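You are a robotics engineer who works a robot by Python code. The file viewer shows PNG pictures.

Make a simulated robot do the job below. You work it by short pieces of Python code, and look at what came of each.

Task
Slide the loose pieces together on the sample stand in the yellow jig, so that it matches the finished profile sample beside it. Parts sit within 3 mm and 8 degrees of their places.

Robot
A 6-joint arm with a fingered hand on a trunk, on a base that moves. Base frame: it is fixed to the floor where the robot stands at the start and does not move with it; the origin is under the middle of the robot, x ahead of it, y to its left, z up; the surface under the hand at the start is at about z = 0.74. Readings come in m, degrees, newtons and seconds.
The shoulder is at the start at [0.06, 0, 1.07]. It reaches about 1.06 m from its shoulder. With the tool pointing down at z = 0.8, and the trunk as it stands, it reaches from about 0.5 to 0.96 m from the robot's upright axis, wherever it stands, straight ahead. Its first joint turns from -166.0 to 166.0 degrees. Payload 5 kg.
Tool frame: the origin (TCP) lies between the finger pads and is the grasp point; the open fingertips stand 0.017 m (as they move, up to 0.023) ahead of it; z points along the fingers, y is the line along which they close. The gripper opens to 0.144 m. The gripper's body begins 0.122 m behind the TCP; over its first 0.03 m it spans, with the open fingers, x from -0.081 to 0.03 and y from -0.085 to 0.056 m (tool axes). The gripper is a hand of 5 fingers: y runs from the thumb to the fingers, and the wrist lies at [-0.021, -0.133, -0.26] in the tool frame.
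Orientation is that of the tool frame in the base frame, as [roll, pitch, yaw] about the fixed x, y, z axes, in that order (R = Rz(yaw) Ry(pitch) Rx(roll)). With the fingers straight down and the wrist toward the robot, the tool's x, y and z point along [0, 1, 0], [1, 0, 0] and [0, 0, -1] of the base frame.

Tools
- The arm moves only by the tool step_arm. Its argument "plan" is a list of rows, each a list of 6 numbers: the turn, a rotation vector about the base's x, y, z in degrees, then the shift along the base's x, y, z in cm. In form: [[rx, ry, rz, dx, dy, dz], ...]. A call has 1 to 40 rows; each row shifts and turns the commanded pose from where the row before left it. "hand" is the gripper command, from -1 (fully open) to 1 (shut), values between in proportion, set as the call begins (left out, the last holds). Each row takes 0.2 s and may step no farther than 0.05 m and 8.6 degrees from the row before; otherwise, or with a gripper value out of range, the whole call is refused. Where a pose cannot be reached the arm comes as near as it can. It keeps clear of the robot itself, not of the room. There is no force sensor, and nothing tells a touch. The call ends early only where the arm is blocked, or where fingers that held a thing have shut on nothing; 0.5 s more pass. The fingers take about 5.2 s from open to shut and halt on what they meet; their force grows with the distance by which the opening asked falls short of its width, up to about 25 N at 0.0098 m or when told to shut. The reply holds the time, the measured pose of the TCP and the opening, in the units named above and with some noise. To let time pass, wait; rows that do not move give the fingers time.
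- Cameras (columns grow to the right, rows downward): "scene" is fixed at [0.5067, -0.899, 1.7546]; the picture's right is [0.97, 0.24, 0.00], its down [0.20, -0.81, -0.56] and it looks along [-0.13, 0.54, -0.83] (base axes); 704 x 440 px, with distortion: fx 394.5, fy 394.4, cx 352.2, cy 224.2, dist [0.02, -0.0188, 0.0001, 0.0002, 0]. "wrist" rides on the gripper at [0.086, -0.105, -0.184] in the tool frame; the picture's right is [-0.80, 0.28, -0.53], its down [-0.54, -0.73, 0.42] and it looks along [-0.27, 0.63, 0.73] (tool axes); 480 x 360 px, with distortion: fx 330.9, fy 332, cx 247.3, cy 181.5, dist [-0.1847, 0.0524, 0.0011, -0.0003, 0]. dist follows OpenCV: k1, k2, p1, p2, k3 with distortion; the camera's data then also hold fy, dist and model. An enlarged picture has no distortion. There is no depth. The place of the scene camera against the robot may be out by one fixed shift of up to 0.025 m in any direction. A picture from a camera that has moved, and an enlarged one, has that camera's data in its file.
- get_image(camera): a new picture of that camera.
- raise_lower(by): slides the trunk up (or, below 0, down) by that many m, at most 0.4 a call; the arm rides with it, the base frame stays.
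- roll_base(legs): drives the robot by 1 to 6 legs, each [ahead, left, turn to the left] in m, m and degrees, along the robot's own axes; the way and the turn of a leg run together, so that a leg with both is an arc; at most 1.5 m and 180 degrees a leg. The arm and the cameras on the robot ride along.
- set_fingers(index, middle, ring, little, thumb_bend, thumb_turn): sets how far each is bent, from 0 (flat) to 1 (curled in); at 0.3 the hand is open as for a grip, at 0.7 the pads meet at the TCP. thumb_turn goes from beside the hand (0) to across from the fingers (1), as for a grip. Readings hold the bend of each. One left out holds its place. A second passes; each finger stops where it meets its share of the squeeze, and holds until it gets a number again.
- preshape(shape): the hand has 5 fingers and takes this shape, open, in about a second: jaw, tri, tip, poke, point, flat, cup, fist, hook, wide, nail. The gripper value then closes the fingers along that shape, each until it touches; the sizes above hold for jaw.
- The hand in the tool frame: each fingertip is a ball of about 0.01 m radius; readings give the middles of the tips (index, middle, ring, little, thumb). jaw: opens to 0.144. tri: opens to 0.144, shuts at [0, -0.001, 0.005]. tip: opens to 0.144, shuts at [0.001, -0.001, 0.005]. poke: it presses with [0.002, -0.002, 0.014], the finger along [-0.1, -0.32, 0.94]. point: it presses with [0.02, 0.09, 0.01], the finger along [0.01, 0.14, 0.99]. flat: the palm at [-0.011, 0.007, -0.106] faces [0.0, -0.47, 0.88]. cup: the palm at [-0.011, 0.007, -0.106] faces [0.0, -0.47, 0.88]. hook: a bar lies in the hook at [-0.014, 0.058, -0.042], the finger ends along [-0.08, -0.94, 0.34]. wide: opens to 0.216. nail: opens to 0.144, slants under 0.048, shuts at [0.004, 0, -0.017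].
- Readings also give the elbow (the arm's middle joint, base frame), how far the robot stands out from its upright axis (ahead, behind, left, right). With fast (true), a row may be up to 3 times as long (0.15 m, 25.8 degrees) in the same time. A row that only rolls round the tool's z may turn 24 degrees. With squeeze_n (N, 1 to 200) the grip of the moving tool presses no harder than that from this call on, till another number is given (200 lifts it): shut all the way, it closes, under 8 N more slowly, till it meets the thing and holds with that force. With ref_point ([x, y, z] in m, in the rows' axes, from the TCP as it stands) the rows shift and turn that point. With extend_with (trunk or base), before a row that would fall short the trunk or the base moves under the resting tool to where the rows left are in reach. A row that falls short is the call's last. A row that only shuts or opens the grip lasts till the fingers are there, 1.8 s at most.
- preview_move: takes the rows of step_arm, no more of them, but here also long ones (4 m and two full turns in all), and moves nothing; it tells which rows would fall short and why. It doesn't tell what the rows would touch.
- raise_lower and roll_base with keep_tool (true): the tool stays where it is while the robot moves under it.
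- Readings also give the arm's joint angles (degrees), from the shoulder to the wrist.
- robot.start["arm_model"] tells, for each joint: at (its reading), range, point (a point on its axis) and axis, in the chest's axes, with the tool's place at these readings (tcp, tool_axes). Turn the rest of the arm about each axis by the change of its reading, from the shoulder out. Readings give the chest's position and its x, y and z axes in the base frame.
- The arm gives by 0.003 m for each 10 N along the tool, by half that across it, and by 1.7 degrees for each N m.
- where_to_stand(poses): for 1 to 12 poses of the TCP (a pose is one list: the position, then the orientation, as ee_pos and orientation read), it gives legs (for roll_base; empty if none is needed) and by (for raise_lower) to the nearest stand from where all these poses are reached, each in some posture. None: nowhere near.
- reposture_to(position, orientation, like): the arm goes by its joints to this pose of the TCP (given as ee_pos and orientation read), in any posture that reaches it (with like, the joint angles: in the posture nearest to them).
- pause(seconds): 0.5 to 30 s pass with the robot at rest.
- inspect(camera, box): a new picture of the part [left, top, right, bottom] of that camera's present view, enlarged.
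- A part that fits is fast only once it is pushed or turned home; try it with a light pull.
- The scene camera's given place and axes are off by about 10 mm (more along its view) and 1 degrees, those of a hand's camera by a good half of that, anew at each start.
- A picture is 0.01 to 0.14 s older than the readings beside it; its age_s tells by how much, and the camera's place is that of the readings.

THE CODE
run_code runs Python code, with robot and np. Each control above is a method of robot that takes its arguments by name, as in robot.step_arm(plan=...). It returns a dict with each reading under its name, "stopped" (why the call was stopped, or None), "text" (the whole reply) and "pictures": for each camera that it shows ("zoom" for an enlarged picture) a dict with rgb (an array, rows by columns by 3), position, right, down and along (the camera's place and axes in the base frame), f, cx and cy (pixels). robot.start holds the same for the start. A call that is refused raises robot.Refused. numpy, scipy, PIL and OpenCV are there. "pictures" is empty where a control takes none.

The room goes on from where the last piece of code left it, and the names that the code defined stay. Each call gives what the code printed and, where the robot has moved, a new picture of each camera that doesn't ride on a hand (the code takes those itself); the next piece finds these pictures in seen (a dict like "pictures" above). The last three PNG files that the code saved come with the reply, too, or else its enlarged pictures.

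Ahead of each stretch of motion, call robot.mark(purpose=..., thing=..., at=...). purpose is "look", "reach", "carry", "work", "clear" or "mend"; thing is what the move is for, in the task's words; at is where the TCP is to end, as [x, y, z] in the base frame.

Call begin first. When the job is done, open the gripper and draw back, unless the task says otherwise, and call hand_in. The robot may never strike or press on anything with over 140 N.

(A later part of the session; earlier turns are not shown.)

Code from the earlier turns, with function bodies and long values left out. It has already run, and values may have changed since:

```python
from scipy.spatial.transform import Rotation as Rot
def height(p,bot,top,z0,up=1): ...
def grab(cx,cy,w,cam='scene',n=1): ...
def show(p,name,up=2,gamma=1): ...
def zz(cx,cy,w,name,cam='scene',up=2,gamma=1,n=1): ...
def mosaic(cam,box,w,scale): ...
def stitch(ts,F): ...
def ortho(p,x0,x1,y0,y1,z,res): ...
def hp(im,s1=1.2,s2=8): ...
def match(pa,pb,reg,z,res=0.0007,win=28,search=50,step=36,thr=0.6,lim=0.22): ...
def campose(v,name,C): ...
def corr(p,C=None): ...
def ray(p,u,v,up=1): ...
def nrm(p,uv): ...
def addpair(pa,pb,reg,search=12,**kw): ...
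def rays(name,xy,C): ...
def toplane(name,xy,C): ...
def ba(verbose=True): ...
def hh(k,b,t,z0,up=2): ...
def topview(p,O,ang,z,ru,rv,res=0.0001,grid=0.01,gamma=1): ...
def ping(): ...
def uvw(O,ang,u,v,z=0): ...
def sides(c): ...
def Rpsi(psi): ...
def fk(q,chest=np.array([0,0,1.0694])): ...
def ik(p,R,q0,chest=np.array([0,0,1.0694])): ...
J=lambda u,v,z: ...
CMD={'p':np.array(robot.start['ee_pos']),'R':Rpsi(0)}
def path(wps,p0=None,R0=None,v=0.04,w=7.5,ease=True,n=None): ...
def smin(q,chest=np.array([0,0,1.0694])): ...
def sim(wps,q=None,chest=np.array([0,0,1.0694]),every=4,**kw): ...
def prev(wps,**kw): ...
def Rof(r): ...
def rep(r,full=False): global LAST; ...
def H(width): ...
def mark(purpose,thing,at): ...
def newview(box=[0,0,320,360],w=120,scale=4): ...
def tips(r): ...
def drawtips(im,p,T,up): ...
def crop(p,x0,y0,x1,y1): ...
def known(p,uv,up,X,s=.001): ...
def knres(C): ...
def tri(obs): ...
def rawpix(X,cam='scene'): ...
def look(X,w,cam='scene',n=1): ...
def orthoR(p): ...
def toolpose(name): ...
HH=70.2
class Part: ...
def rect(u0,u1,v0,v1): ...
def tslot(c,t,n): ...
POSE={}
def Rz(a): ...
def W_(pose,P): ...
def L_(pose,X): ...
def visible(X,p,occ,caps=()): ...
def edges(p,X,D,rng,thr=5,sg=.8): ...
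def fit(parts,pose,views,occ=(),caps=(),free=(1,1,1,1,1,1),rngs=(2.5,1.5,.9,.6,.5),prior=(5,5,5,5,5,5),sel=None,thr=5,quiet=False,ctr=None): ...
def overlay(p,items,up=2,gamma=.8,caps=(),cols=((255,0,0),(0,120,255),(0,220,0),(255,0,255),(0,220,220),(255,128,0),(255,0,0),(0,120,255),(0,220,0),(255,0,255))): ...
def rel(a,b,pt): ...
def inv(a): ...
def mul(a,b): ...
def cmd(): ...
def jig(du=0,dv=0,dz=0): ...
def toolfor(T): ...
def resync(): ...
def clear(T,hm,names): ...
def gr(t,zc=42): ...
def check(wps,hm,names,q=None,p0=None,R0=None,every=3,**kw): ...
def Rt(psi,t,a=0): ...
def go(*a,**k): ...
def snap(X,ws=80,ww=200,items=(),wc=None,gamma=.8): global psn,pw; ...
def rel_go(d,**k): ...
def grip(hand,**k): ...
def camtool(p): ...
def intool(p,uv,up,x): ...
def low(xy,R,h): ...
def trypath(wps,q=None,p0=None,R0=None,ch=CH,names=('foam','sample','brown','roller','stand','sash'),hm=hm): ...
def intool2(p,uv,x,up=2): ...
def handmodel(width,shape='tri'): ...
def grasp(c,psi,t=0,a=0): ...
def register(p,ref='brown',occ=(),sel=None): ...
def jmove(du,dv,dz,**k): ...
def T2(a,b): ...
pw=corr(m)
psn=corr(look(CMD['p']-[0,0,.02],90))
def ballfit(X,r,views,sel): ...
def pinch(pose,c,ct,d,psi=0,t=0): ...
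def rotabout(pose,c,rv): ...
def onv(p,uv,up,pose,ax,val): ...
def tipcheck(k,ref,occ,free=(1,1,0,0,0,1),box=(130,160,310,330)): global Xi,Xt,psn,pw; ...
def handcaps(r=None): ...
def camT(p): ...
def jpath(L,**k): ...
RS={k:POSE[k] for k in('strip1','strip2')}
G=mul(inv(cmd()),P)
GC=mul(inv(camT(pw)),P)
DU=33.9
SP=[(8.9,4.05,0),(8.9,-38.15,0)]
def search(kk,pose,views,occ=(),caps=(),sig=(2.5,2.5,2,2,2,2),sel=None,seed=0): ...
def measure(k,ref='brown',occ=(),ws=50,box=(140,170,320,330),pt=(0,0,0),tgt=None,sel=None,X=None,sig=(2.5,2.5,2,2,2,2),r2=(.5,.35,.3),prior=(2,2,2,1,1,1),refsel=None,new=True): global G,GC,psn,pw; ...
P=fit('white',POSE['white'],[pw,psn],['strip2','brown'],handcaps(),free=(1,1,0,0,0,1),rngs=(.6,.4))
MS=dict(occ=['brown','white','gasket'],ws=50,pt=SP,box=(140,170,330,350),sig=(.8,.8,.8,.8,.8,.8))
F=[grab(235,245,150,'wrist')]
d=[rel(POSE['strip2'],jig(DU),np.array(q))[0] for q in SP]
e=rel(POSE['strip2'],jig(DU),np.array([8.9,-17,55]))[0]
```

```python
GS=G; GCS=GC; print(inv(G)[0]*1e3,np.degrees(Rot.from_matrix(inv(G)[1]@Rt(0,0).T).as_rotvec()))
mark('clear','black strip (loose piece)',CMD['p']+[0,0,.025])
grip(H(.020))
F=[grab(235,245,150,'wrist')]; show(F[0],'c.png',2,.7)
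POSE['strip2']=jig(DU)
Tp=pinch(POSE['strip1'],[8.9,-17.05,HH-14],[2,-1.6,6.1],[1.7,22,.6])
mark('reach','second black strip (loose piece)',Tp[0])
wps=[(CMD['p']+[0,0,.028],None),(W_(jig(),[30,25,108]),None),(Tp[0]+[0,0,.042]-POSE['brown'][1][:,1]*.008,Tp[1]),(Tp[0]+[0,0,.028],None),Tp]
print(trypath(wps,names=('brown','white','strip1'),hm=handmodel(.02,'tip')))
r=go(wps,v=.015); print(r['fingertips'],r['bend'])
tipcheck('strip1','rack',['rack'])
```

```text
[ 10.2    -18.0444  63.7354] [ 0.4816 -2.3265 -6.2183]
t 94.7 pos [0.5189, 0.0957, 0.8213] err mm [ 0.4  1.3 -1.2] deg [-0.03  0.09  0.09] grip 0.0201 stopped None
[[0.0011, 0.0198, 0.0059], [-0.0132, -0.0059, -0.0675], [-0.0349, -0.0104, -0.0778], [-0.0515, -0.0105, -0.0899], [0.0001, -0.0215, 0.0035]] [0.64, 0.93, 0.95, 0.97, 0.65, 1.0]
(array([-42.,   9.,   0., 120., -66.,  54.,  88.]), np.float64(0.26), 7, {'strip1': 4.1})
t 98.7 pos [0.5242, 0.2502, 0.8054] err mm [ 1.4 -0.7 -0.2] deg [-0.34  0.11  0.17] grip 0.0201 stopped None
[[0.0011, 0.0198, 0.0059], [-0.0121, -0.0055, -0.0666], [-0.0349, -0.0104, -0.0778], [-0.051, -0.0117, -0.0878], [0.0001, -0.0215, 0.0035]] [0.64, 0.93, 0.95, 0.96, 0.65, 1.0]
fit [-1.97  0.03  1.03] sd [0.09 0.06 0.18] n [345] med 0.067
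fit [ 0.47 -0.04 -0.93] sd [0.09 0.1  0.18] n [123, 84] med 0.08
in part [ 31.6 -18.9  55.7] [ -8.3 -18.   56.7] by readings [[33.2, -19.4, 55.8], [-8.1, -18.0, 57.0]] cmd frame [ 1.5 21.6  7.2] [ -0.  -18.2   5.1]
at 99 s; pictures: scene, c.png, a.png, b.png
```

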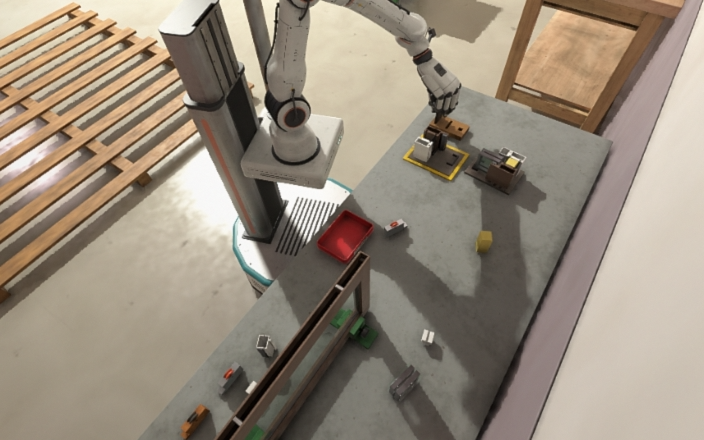

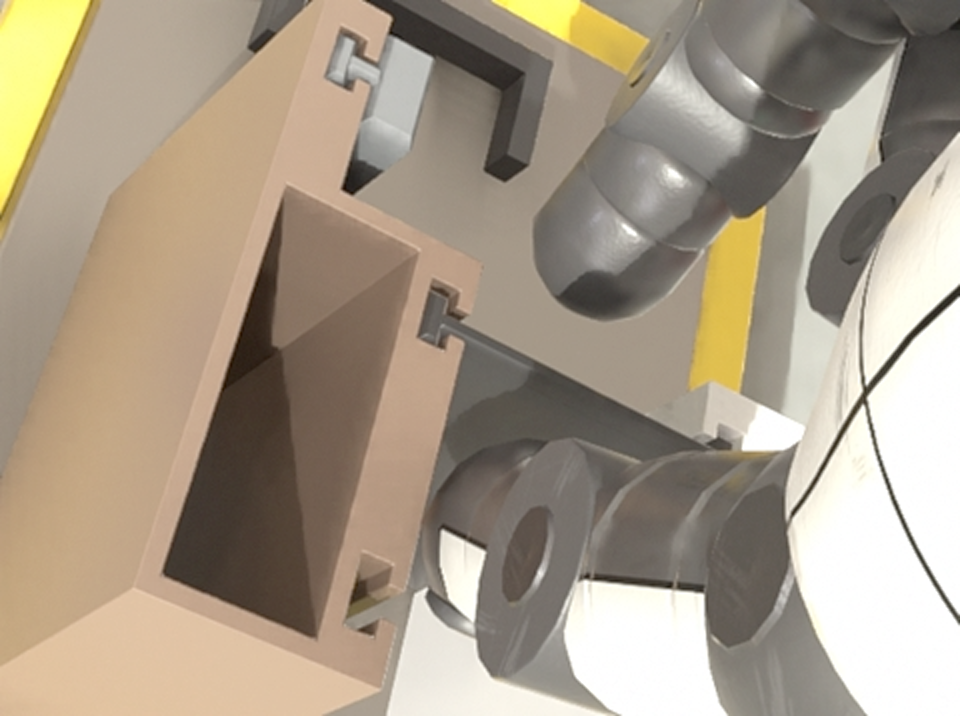

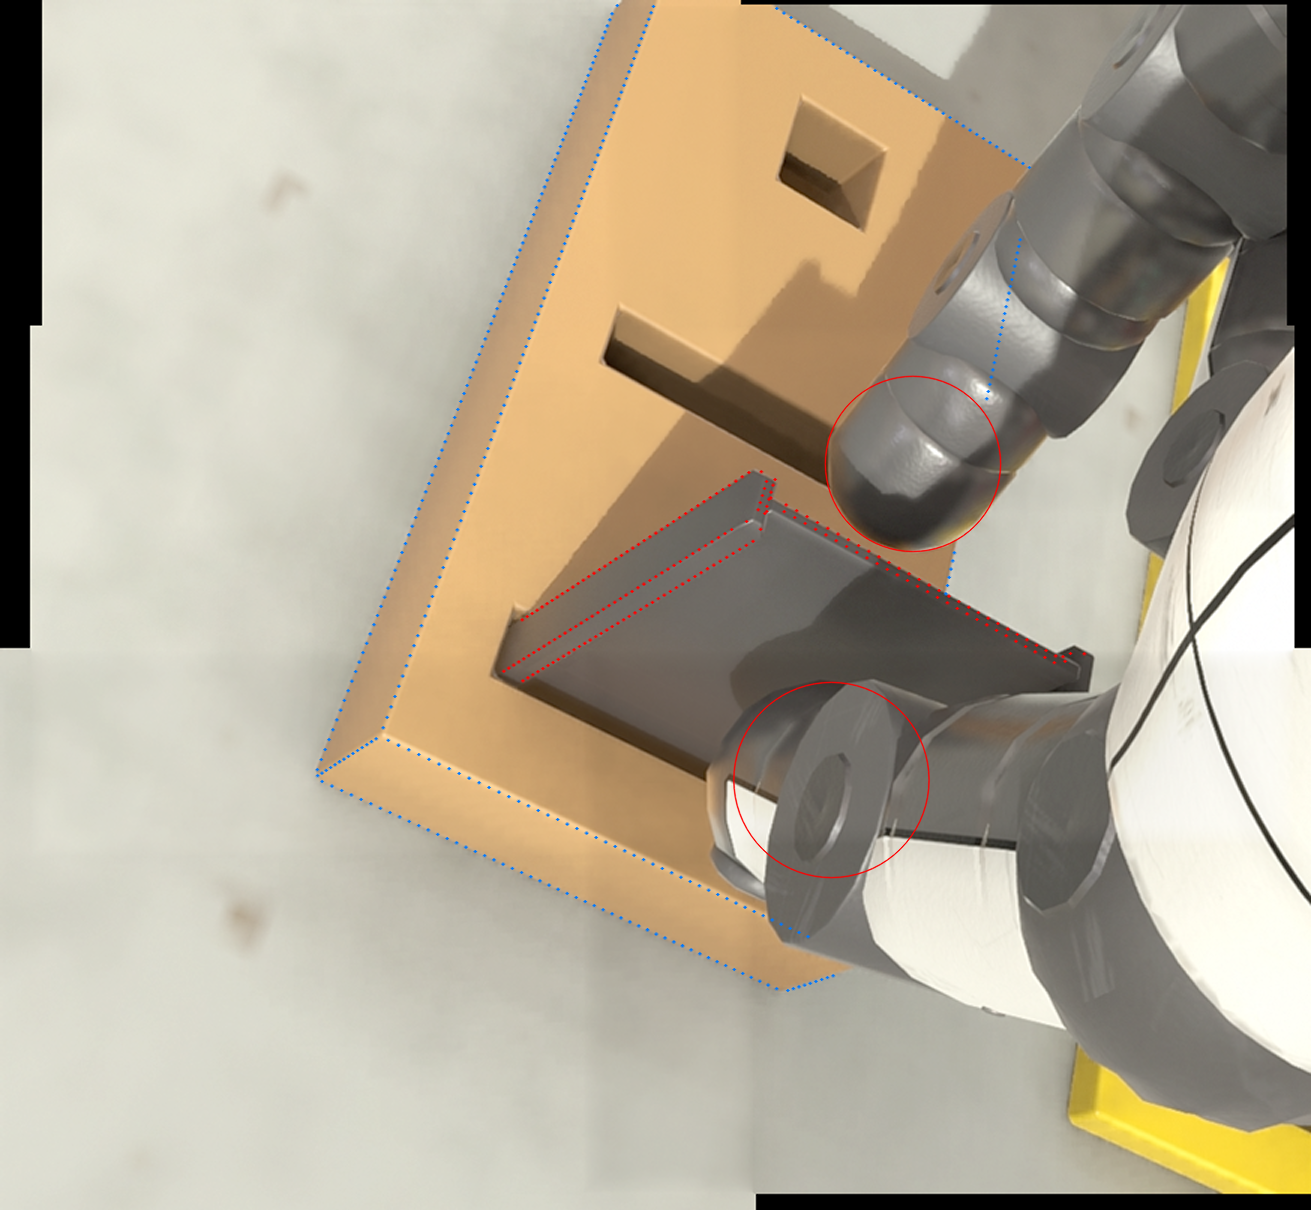

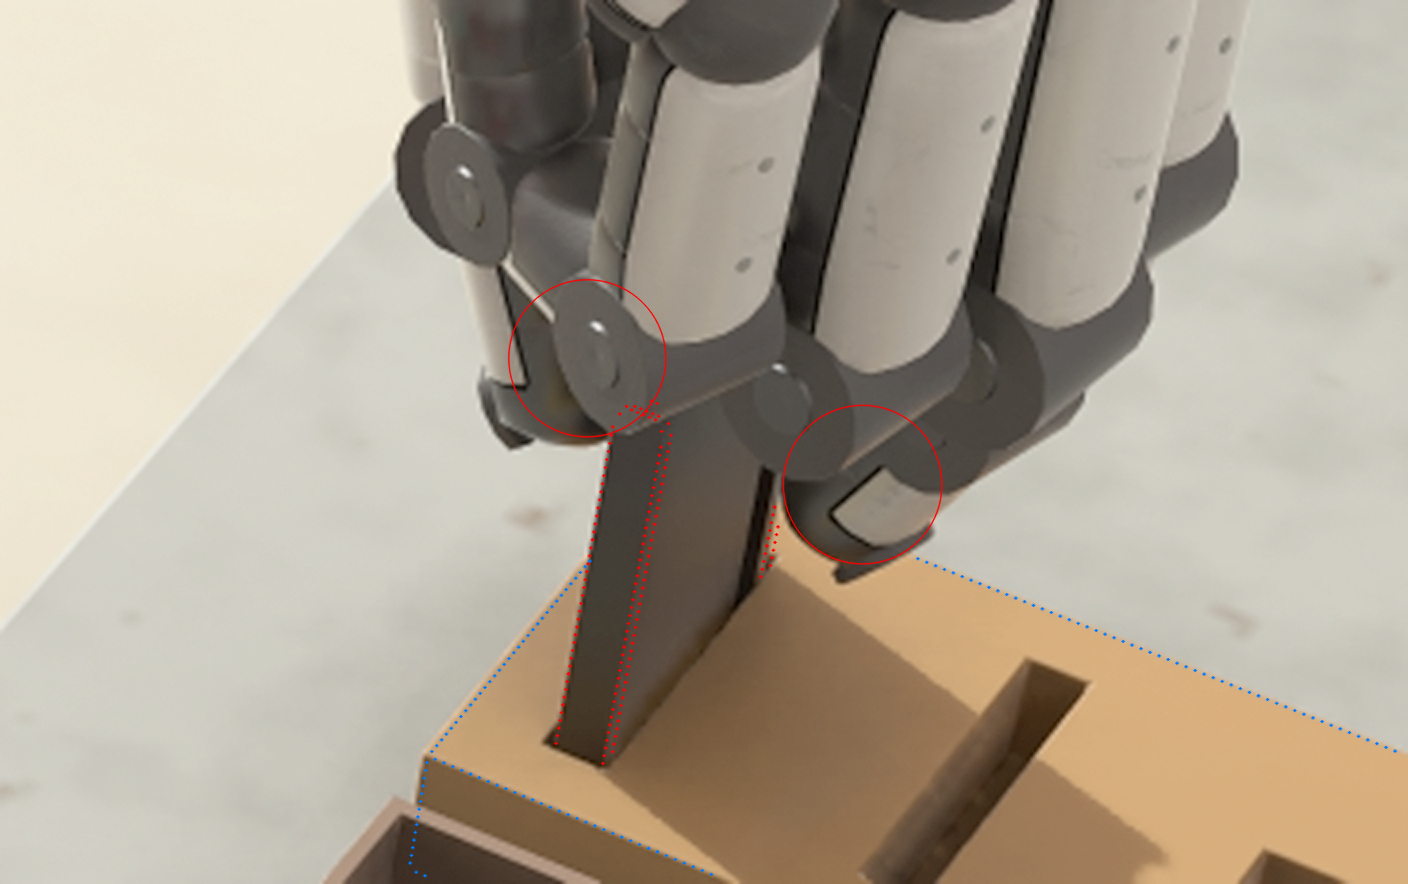

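```python
grip(1,squeeze_n=5)
G=mul(inv(cmd()),RS['strip1']); GC=mul(inv(camT(pw)),RS['strip1'])
mark('carry','second black strip (loose piece)',toolfor(jig(0,0,HH))[0])
F=[grab(235,235,130,'wrist')]; show(F[0],'c.png',2,.7)
wps=[(CMD['p']+[0,0,.012],None),(CMD['p']+[0,0,.028],None),toolfor(jig(-12,100,HH+6)),toolfor(jig(0,12,HH+16)),toolfor(jig(0,0,HH+13)),toolfor(jig(0,0,HH+6))]
print(trypath(wps,names=('brown','white'),hm=handmodel(.0,'tip')))
go(wps,v=.012,hold=1)
MS['occ']=['brown','white','gasket','strip2']
measure('strip1',X=W_(jig(),[15,-15,HH+20]),**{**MS,'sig':(2.5,2.5,2,2,2,2)})
P=fit('white',POSE['white'],[pw,psn],['strip1','strip2','brown'],handcaps(),free=(1,1,0,0,0,1),rngs=(.8,.6,.4)); print([rel(P,jig(),np.array([u,-38.15,HH]))[0] for u in(8.9,42.8)])
```

```text
t 100.0 pos [0.5242, 0.2502, 0.8058] err mm [ 1.4 -0.7  0.2] deg [-0.25  0.07  0.17] grip 0.001 stopped None
[[0.0011, 0.008, 0.0061], [-0.0115, -0.0048, -0.0717], [-0.0347, -0.0095, -0.082], [-0.0518, -0.0127, -0.0908], [0.0004, -0.0106, 0.0042]] [0.7, 0.95, 0.97, 0.98, 0.69, 1.0]
(array([-26., -15.,   0., 133., -57.,  52.,  65.]), np.float64(0.31), 6, {})
t 104.2 pos [0.487, 0.1032, 0.8882] err mm [ 0.6 -1.4  1.4] deg [-0.16  0.03  0.35] grip 0.0002 stopped None
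fit [ 0.39 -1.22  0.12] sd [0.1  0.06 0.2 ] n [571] med 0.052
search [ 3.21 -0.41 -1.82  0.55  2.78  1.21] 0.546
fit [-0.05  0.03 -0.09 -0.06 -0.09 -0.06] sd [0.07 0.08 0.14 0.12 0.09 0.12] n [235, 194] med 0.047
strip1 [8.9  4.05 0.  ] vs place (array([-0.3 , -0.14, 78.25]), array([0.58, 2.79, 1.33]))
strip1 [  8.9  -38.15   0.  ] vs place (array([ 0.66, -0.12, 77.79]), array([0.58, 2.79, 1.33]))
fit [-0.54  0.07  0.51] sd [0.04 0.06 0.1 ] n [450, 277] med 0.094
[array([-0.36, -0.07,  0.  ]), array([-0.36, -0.13,  0.  ])]
at 104 s; pictures: scene, c.png, a.png, b.png
```

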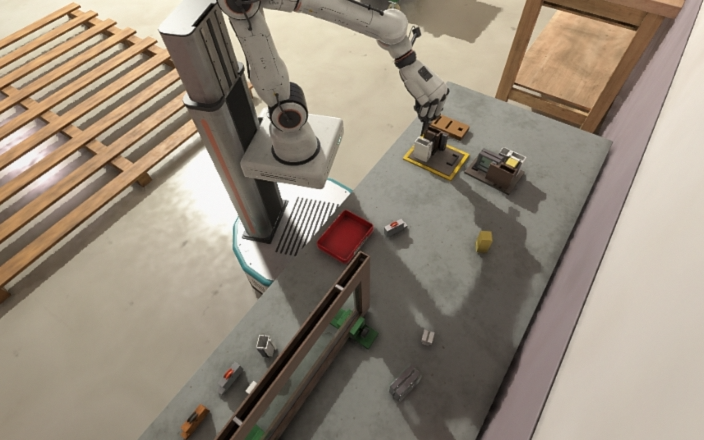

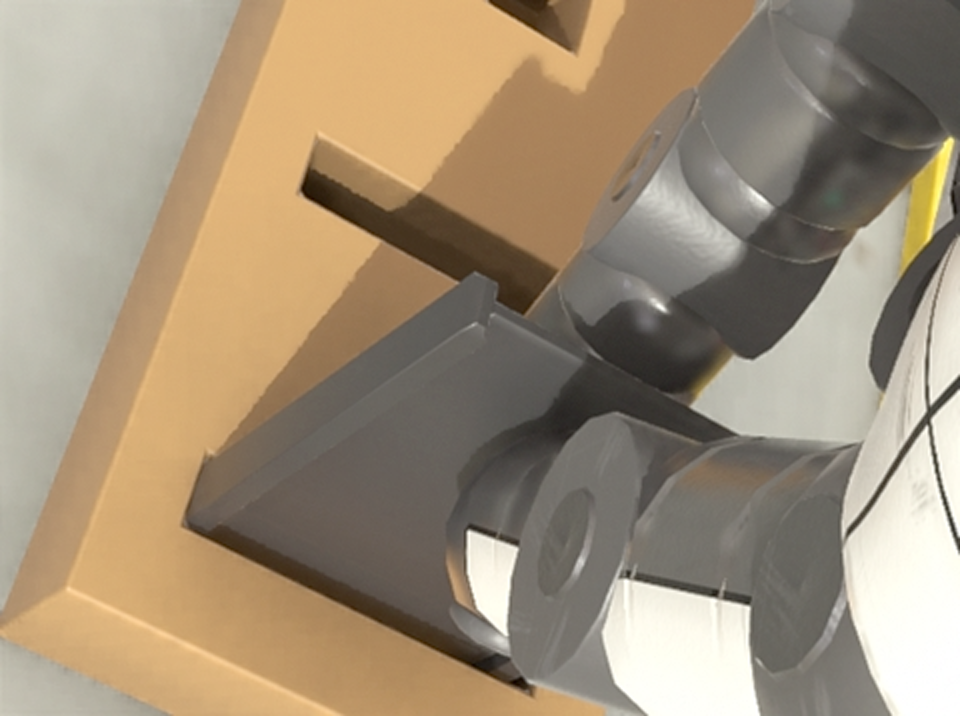

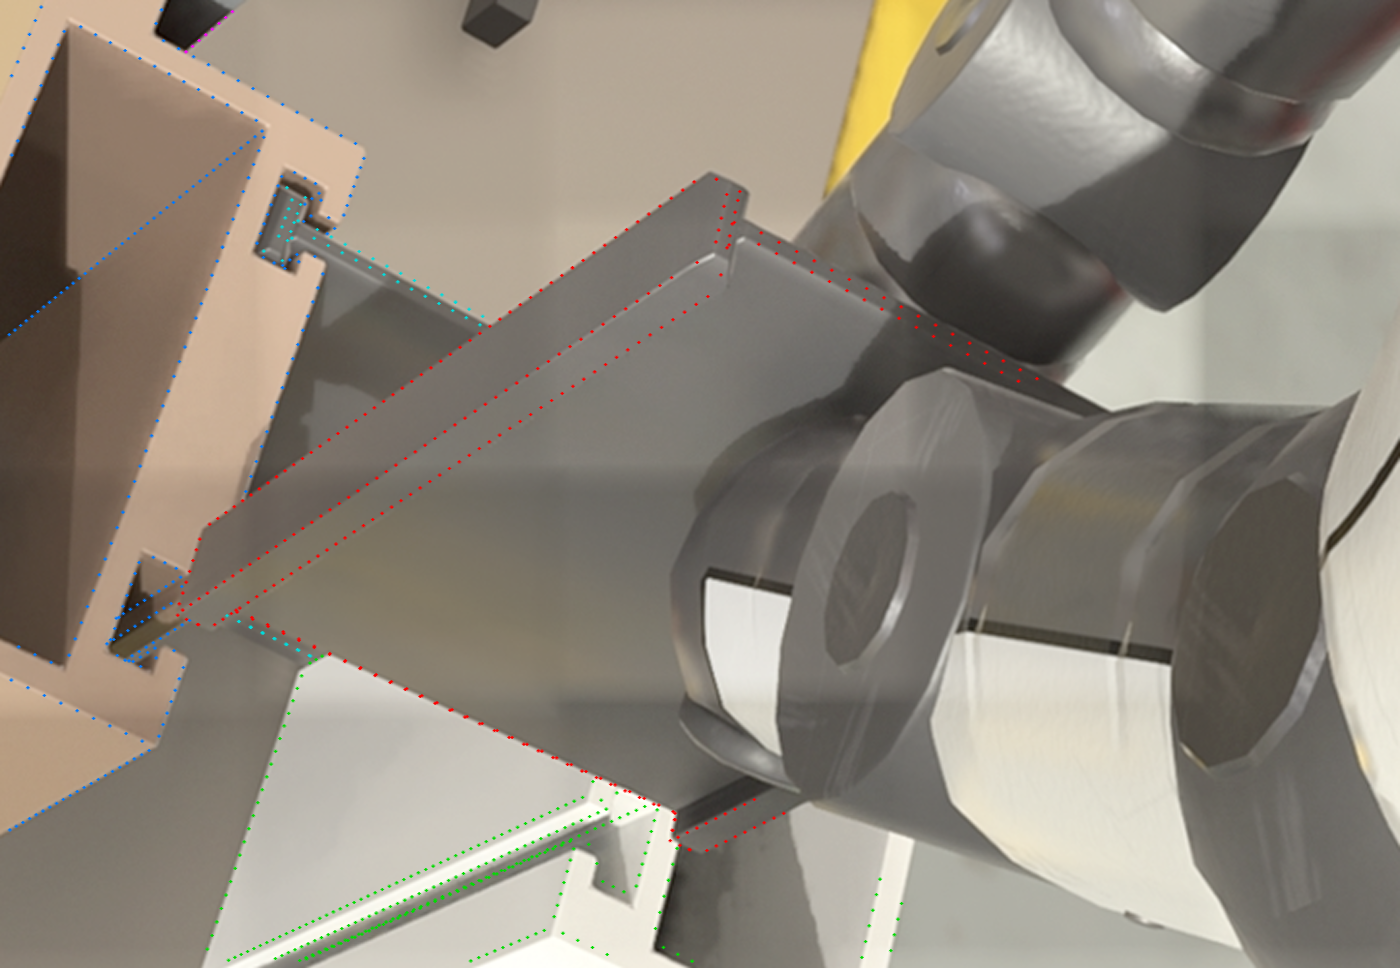

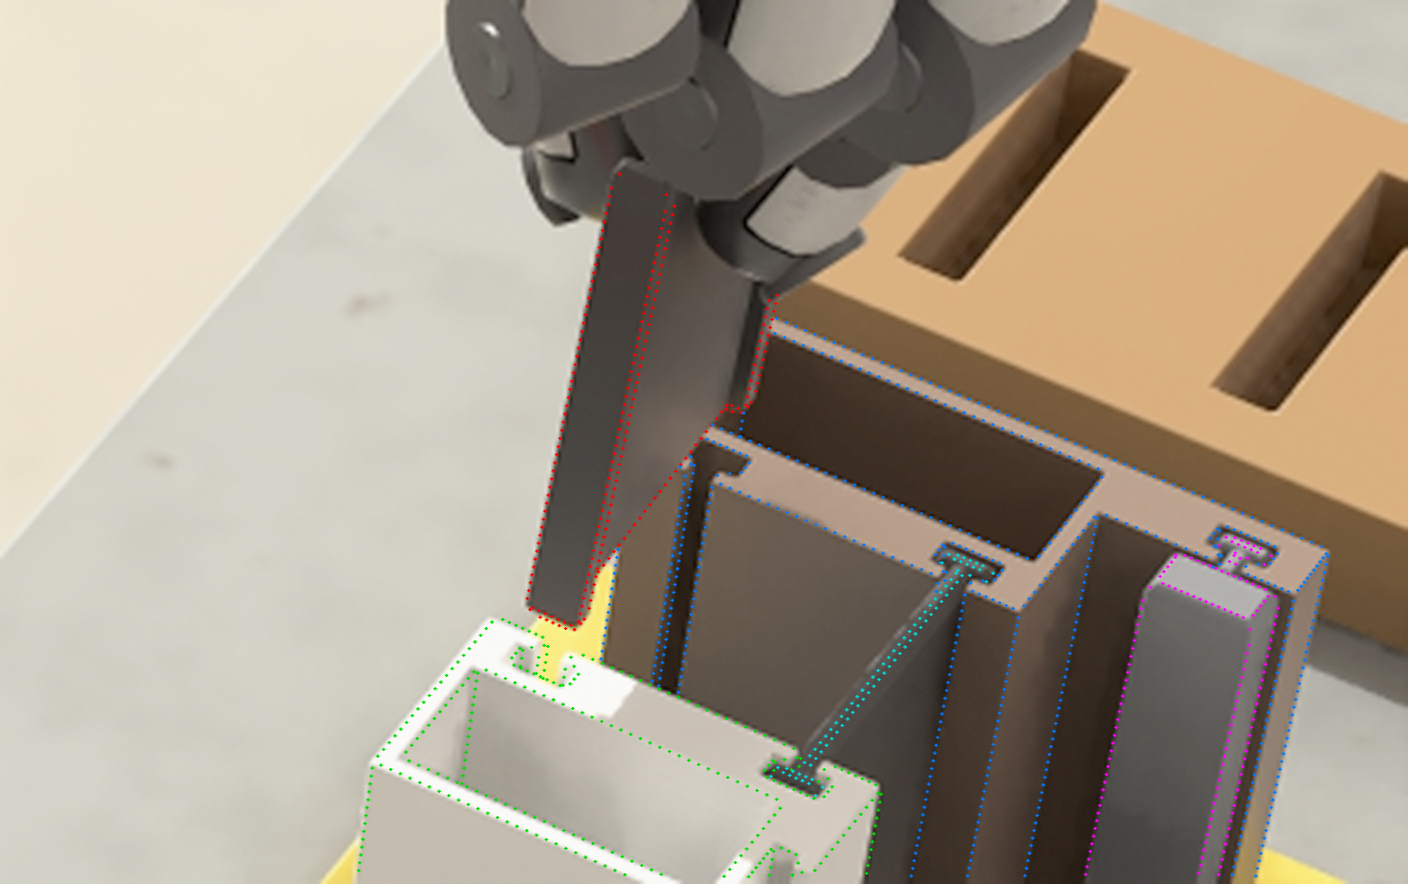

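```python
POSE['white']=P
T1=lambda z: rotabout(jig(-.2,-.05,z),[8.9,-17.05,0],[0,0,-.35])
go([toolfor(T1(HH+4.5)),toolfor(T1(HH+2.5))],v=.002,w=1.5,hold=1)
measure('strip1',X=W_(jig(),[15,-15,HH+20]),**MS)
```

```text
t 105.5 pos [0.4837, 0.1066, 0.8808] err mm [ 0.2  0.1 -0.7] deg [0.06 0.41 0.23] grip 0.0002 stopped None
fit [ 0.89 -0.89 -0.03] sd [0.13 0.07 0.22] n [571] med 0.053
search [ 0.22 -0.15 -0.17  0.13  0.32  0.05] 0.53
fit [-0.11  0.06 -0.05 -0.12 -0.24 -0.07] sd [0.06 0.08 0.12 0.12 0.1  0.12] n [236, 194] med 0.05
strip1 [8.9  4.05 0.  ] vs place (array([-1.38,  0.99, 71.62]), array([-0.03,  0.33, -0.45]))
strip1 [  8.9  -38.15   0.  ] vs place (array([-1.71,  0.99, 71.64]), array([-0.03,  0.33, -0.45]))
at 106 s; pictures: scene, a.png, b.png
```

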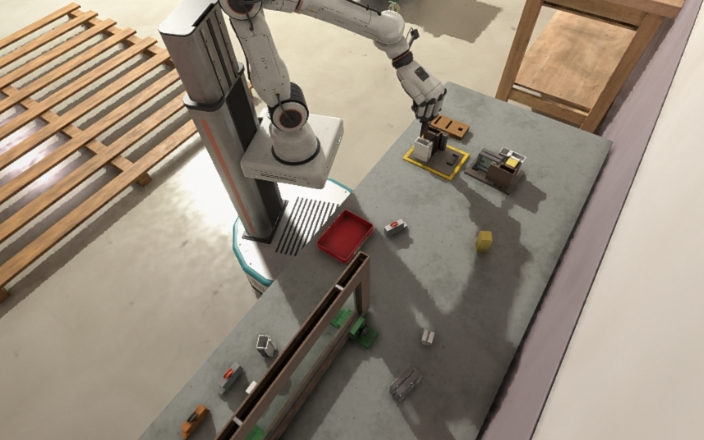

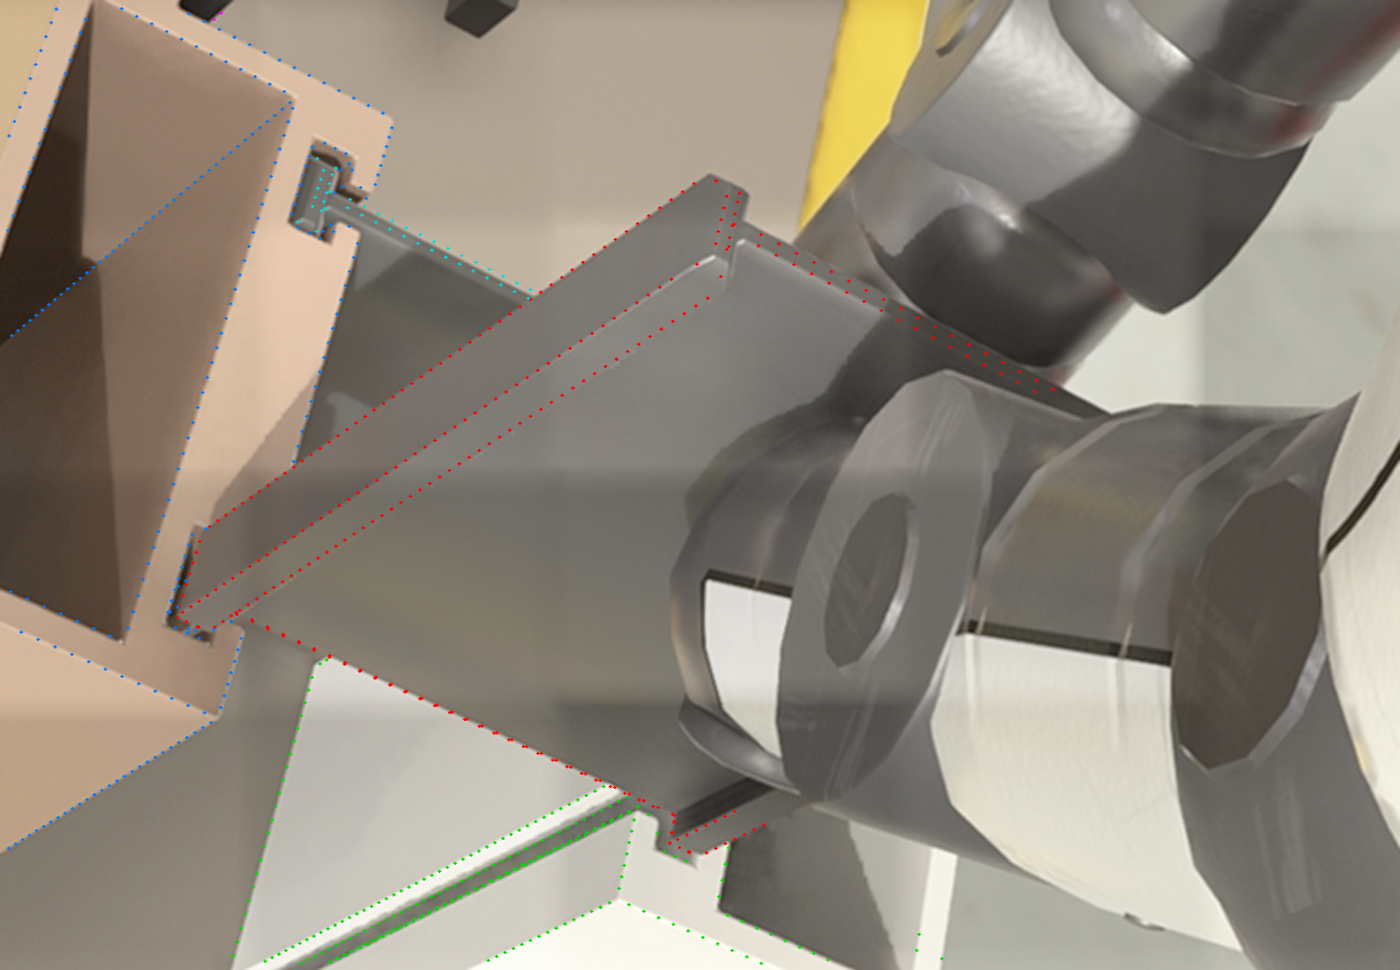

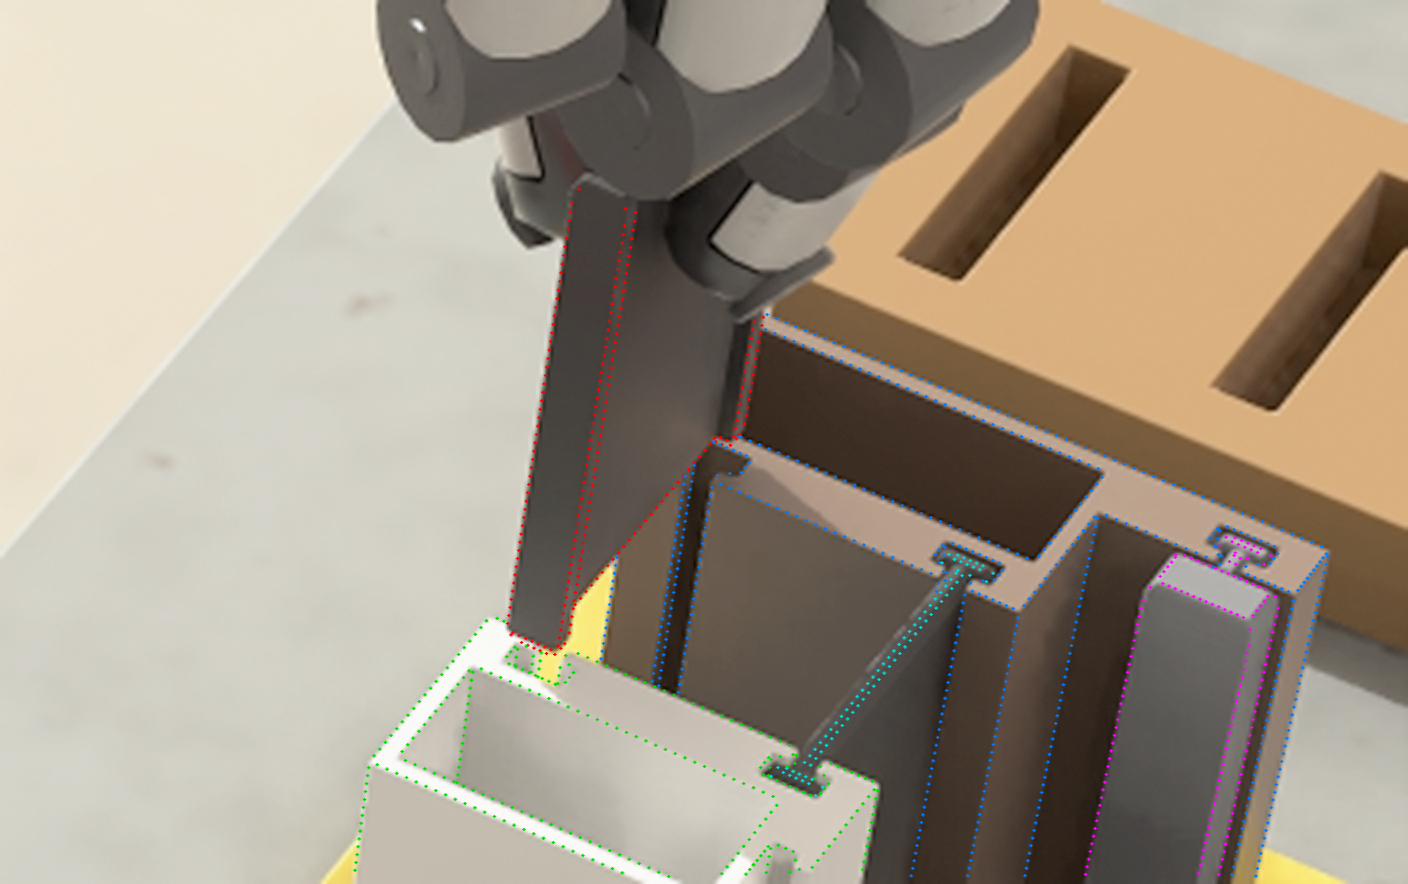

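```python
mark('work','second black strip (slide into both shells)',toolfor(jig(0,0,18))[0])
jpath([(1.1,-.8,-.2),(1.1,-.8,-1.2)],v=.0015,ease=False)
measure('strip1',X=W_(jig(),[15,-15,HH+20]),**MS)
```

```text
t 106.2 pos [0.4835, 0.1053, 0.8805] err mm [-0.8 -0.   0.2] deg [-0.03  0.01  0.14] grip 0.0002 stopped None
fit [-0.07 -2.1  -0.65] sd [0.12 0.07 0.21] n [538] med 0.048
search [ 0.06 -0.03  0.12  0.11  0.05  0.11] 0.527
fit [-0.04  0.03 -0.14 -0.1  -0.08 -0.09] sd [0.06 0.07 0.12 0.11 0.1  0.12] n [242, 207] med 0.053
strip1 [8.9  4.05 0.  ] vs place (array([-0.62,  0.38, 69.76]), array([ 0.2 ,  0.02, -0.42]))
strip1 [  8.9  -38.15   0.  ] vs place (array([-0.93,  0.39, 69.61]), array([ 0.2 ,  0.02, -0.42]))
at 106 s; pictures: scene, a.png, b.png
```

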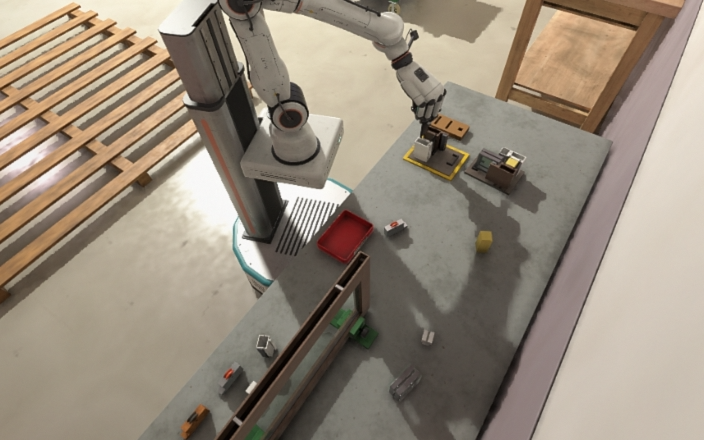

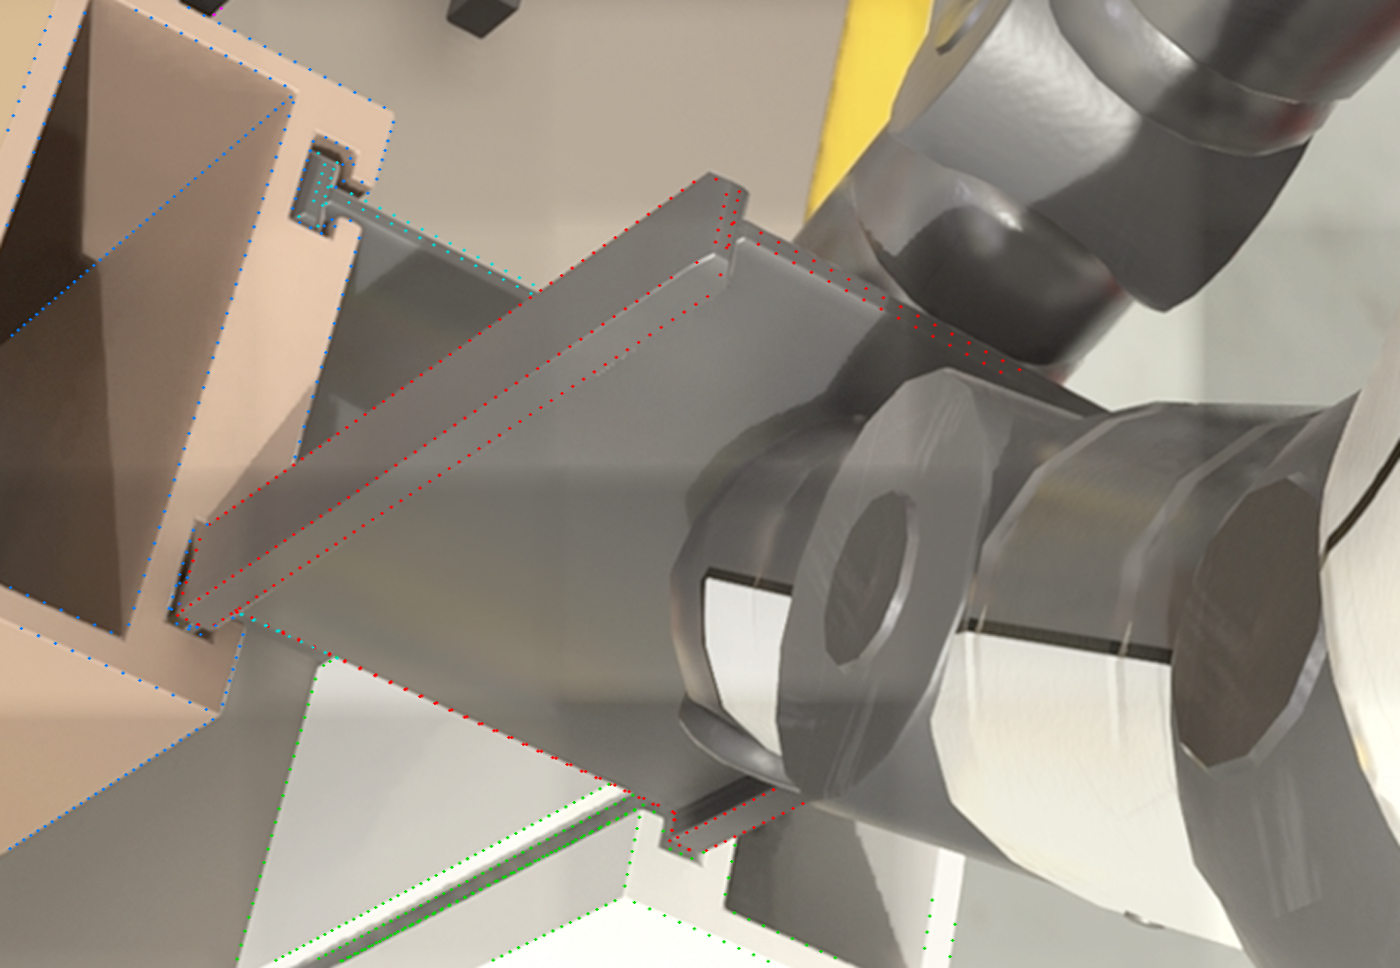

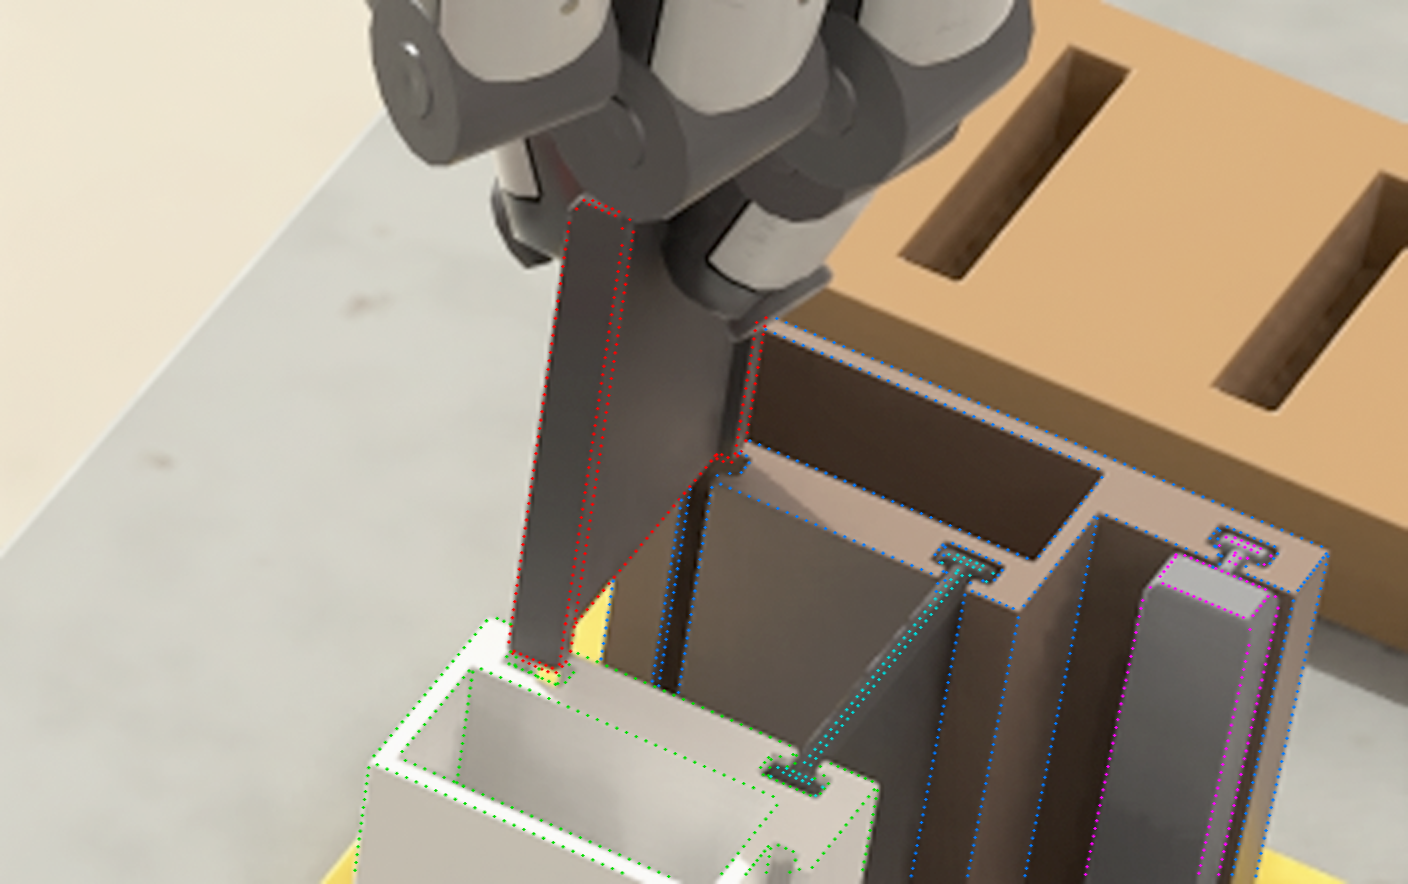

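```python
jpath([(.5,-.4,-1),(.5,-.4,-7)],v=.002,ease=False)
measure('strip1',X=W_(jig(),[15,-15,HH+10]),**MS)
d=[rel(POSE['strip1'],jig(),np.array(q))[0] for q in SP]
assert all(abs(x[0])<1.1 and abs(x[1])<1 and x[2]<64 for x in d)
e=rel(POSE['strip1'],jig(),np.array([8.9,-17,55]))[0]; print(e,clear(toolfor(jig(0,0,20)),handmodel(.015,'tip'),['brown','white','strip2']))
jpath([(.7*(-.2-e[0]),.7*(-.1-e[1]),-15),(.7*(-.2-e[0]),.7*(-.1-e[1]),20-e[2])],v=.005)
F=[grab(235,245,150,'wrist')]
mark('clear','second black strip (loose piece)',CMD['p']+[0,0,.025])
grip(H(.015))
F.append(grab(235,245,150,'wrist')); show(np.hstack([f['rgb'] for f in F]),'c.png',2,.7)
show(look(W_(jig(),[25,-15,HH-10]),55),'b.png',2,.7)
```

```text
t 107.3 pos [0.4849, 0.1042, 0.874] err mm [ 0.3 -0.6  0.7] deg [ 0.06 -0.04  0.14] grip 0.0002 stopped None
fit [-0.57 -2.02  1.38] sd [0.11 0.06 0.19] n [554] med 0.034
search [-0.24  0.21  0.38  0.38  0.45  0.06] 0.511
fit [ 0.03 -0.07 -0.33 -0.1  -0.03 -0.24] sd [0.08 0.1  0.17 0.15 0.1  0.14] n [203, 150] med 0.052
strip1 [8.9  4.05 0.  ] vs place (array([ 0.39, -0.34, 63.39]), array([ 0.48,  0.49, -0.63]))
strip1 [  8.9  -38.15   0.  ] vs place (array([-0.07, -0.33, 63.03]), array([ 0.48,  0.49, -0.63]))
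[ 0.63 -0.8  63.21] {'table': 72.7, 'brown': 8.9, 'white': 5.1, 'strip2': 5.3}
t 109.6 pos [0.4859, 0.1052, 0.829] err mm [ 1.7 -0.3 -1.1] deg [ 0.06 -0.04  0.14] grip 0.0002 stopped None
t 111.3 pos [0.486, 0.1052, 0.8292] err mm [ 1.8 -0.3 -0.9] deg [ 0.06 -0.04  0.24] grip 0.0137 stopped None
[[0.0009, 0.0181, 0.0054], [-0.014, -0.006, -0.0691], [-0.0352, -0.0097, -0.0805], [-0.0533, -0.011, -0.0881], [-0.0003, -0.0192, 0.0039]] [0.65, 0.94, 0.96, 0.96, 0.66, 1.0]
at 111 s; pictures: scene, a.png, c.png, b.png
```

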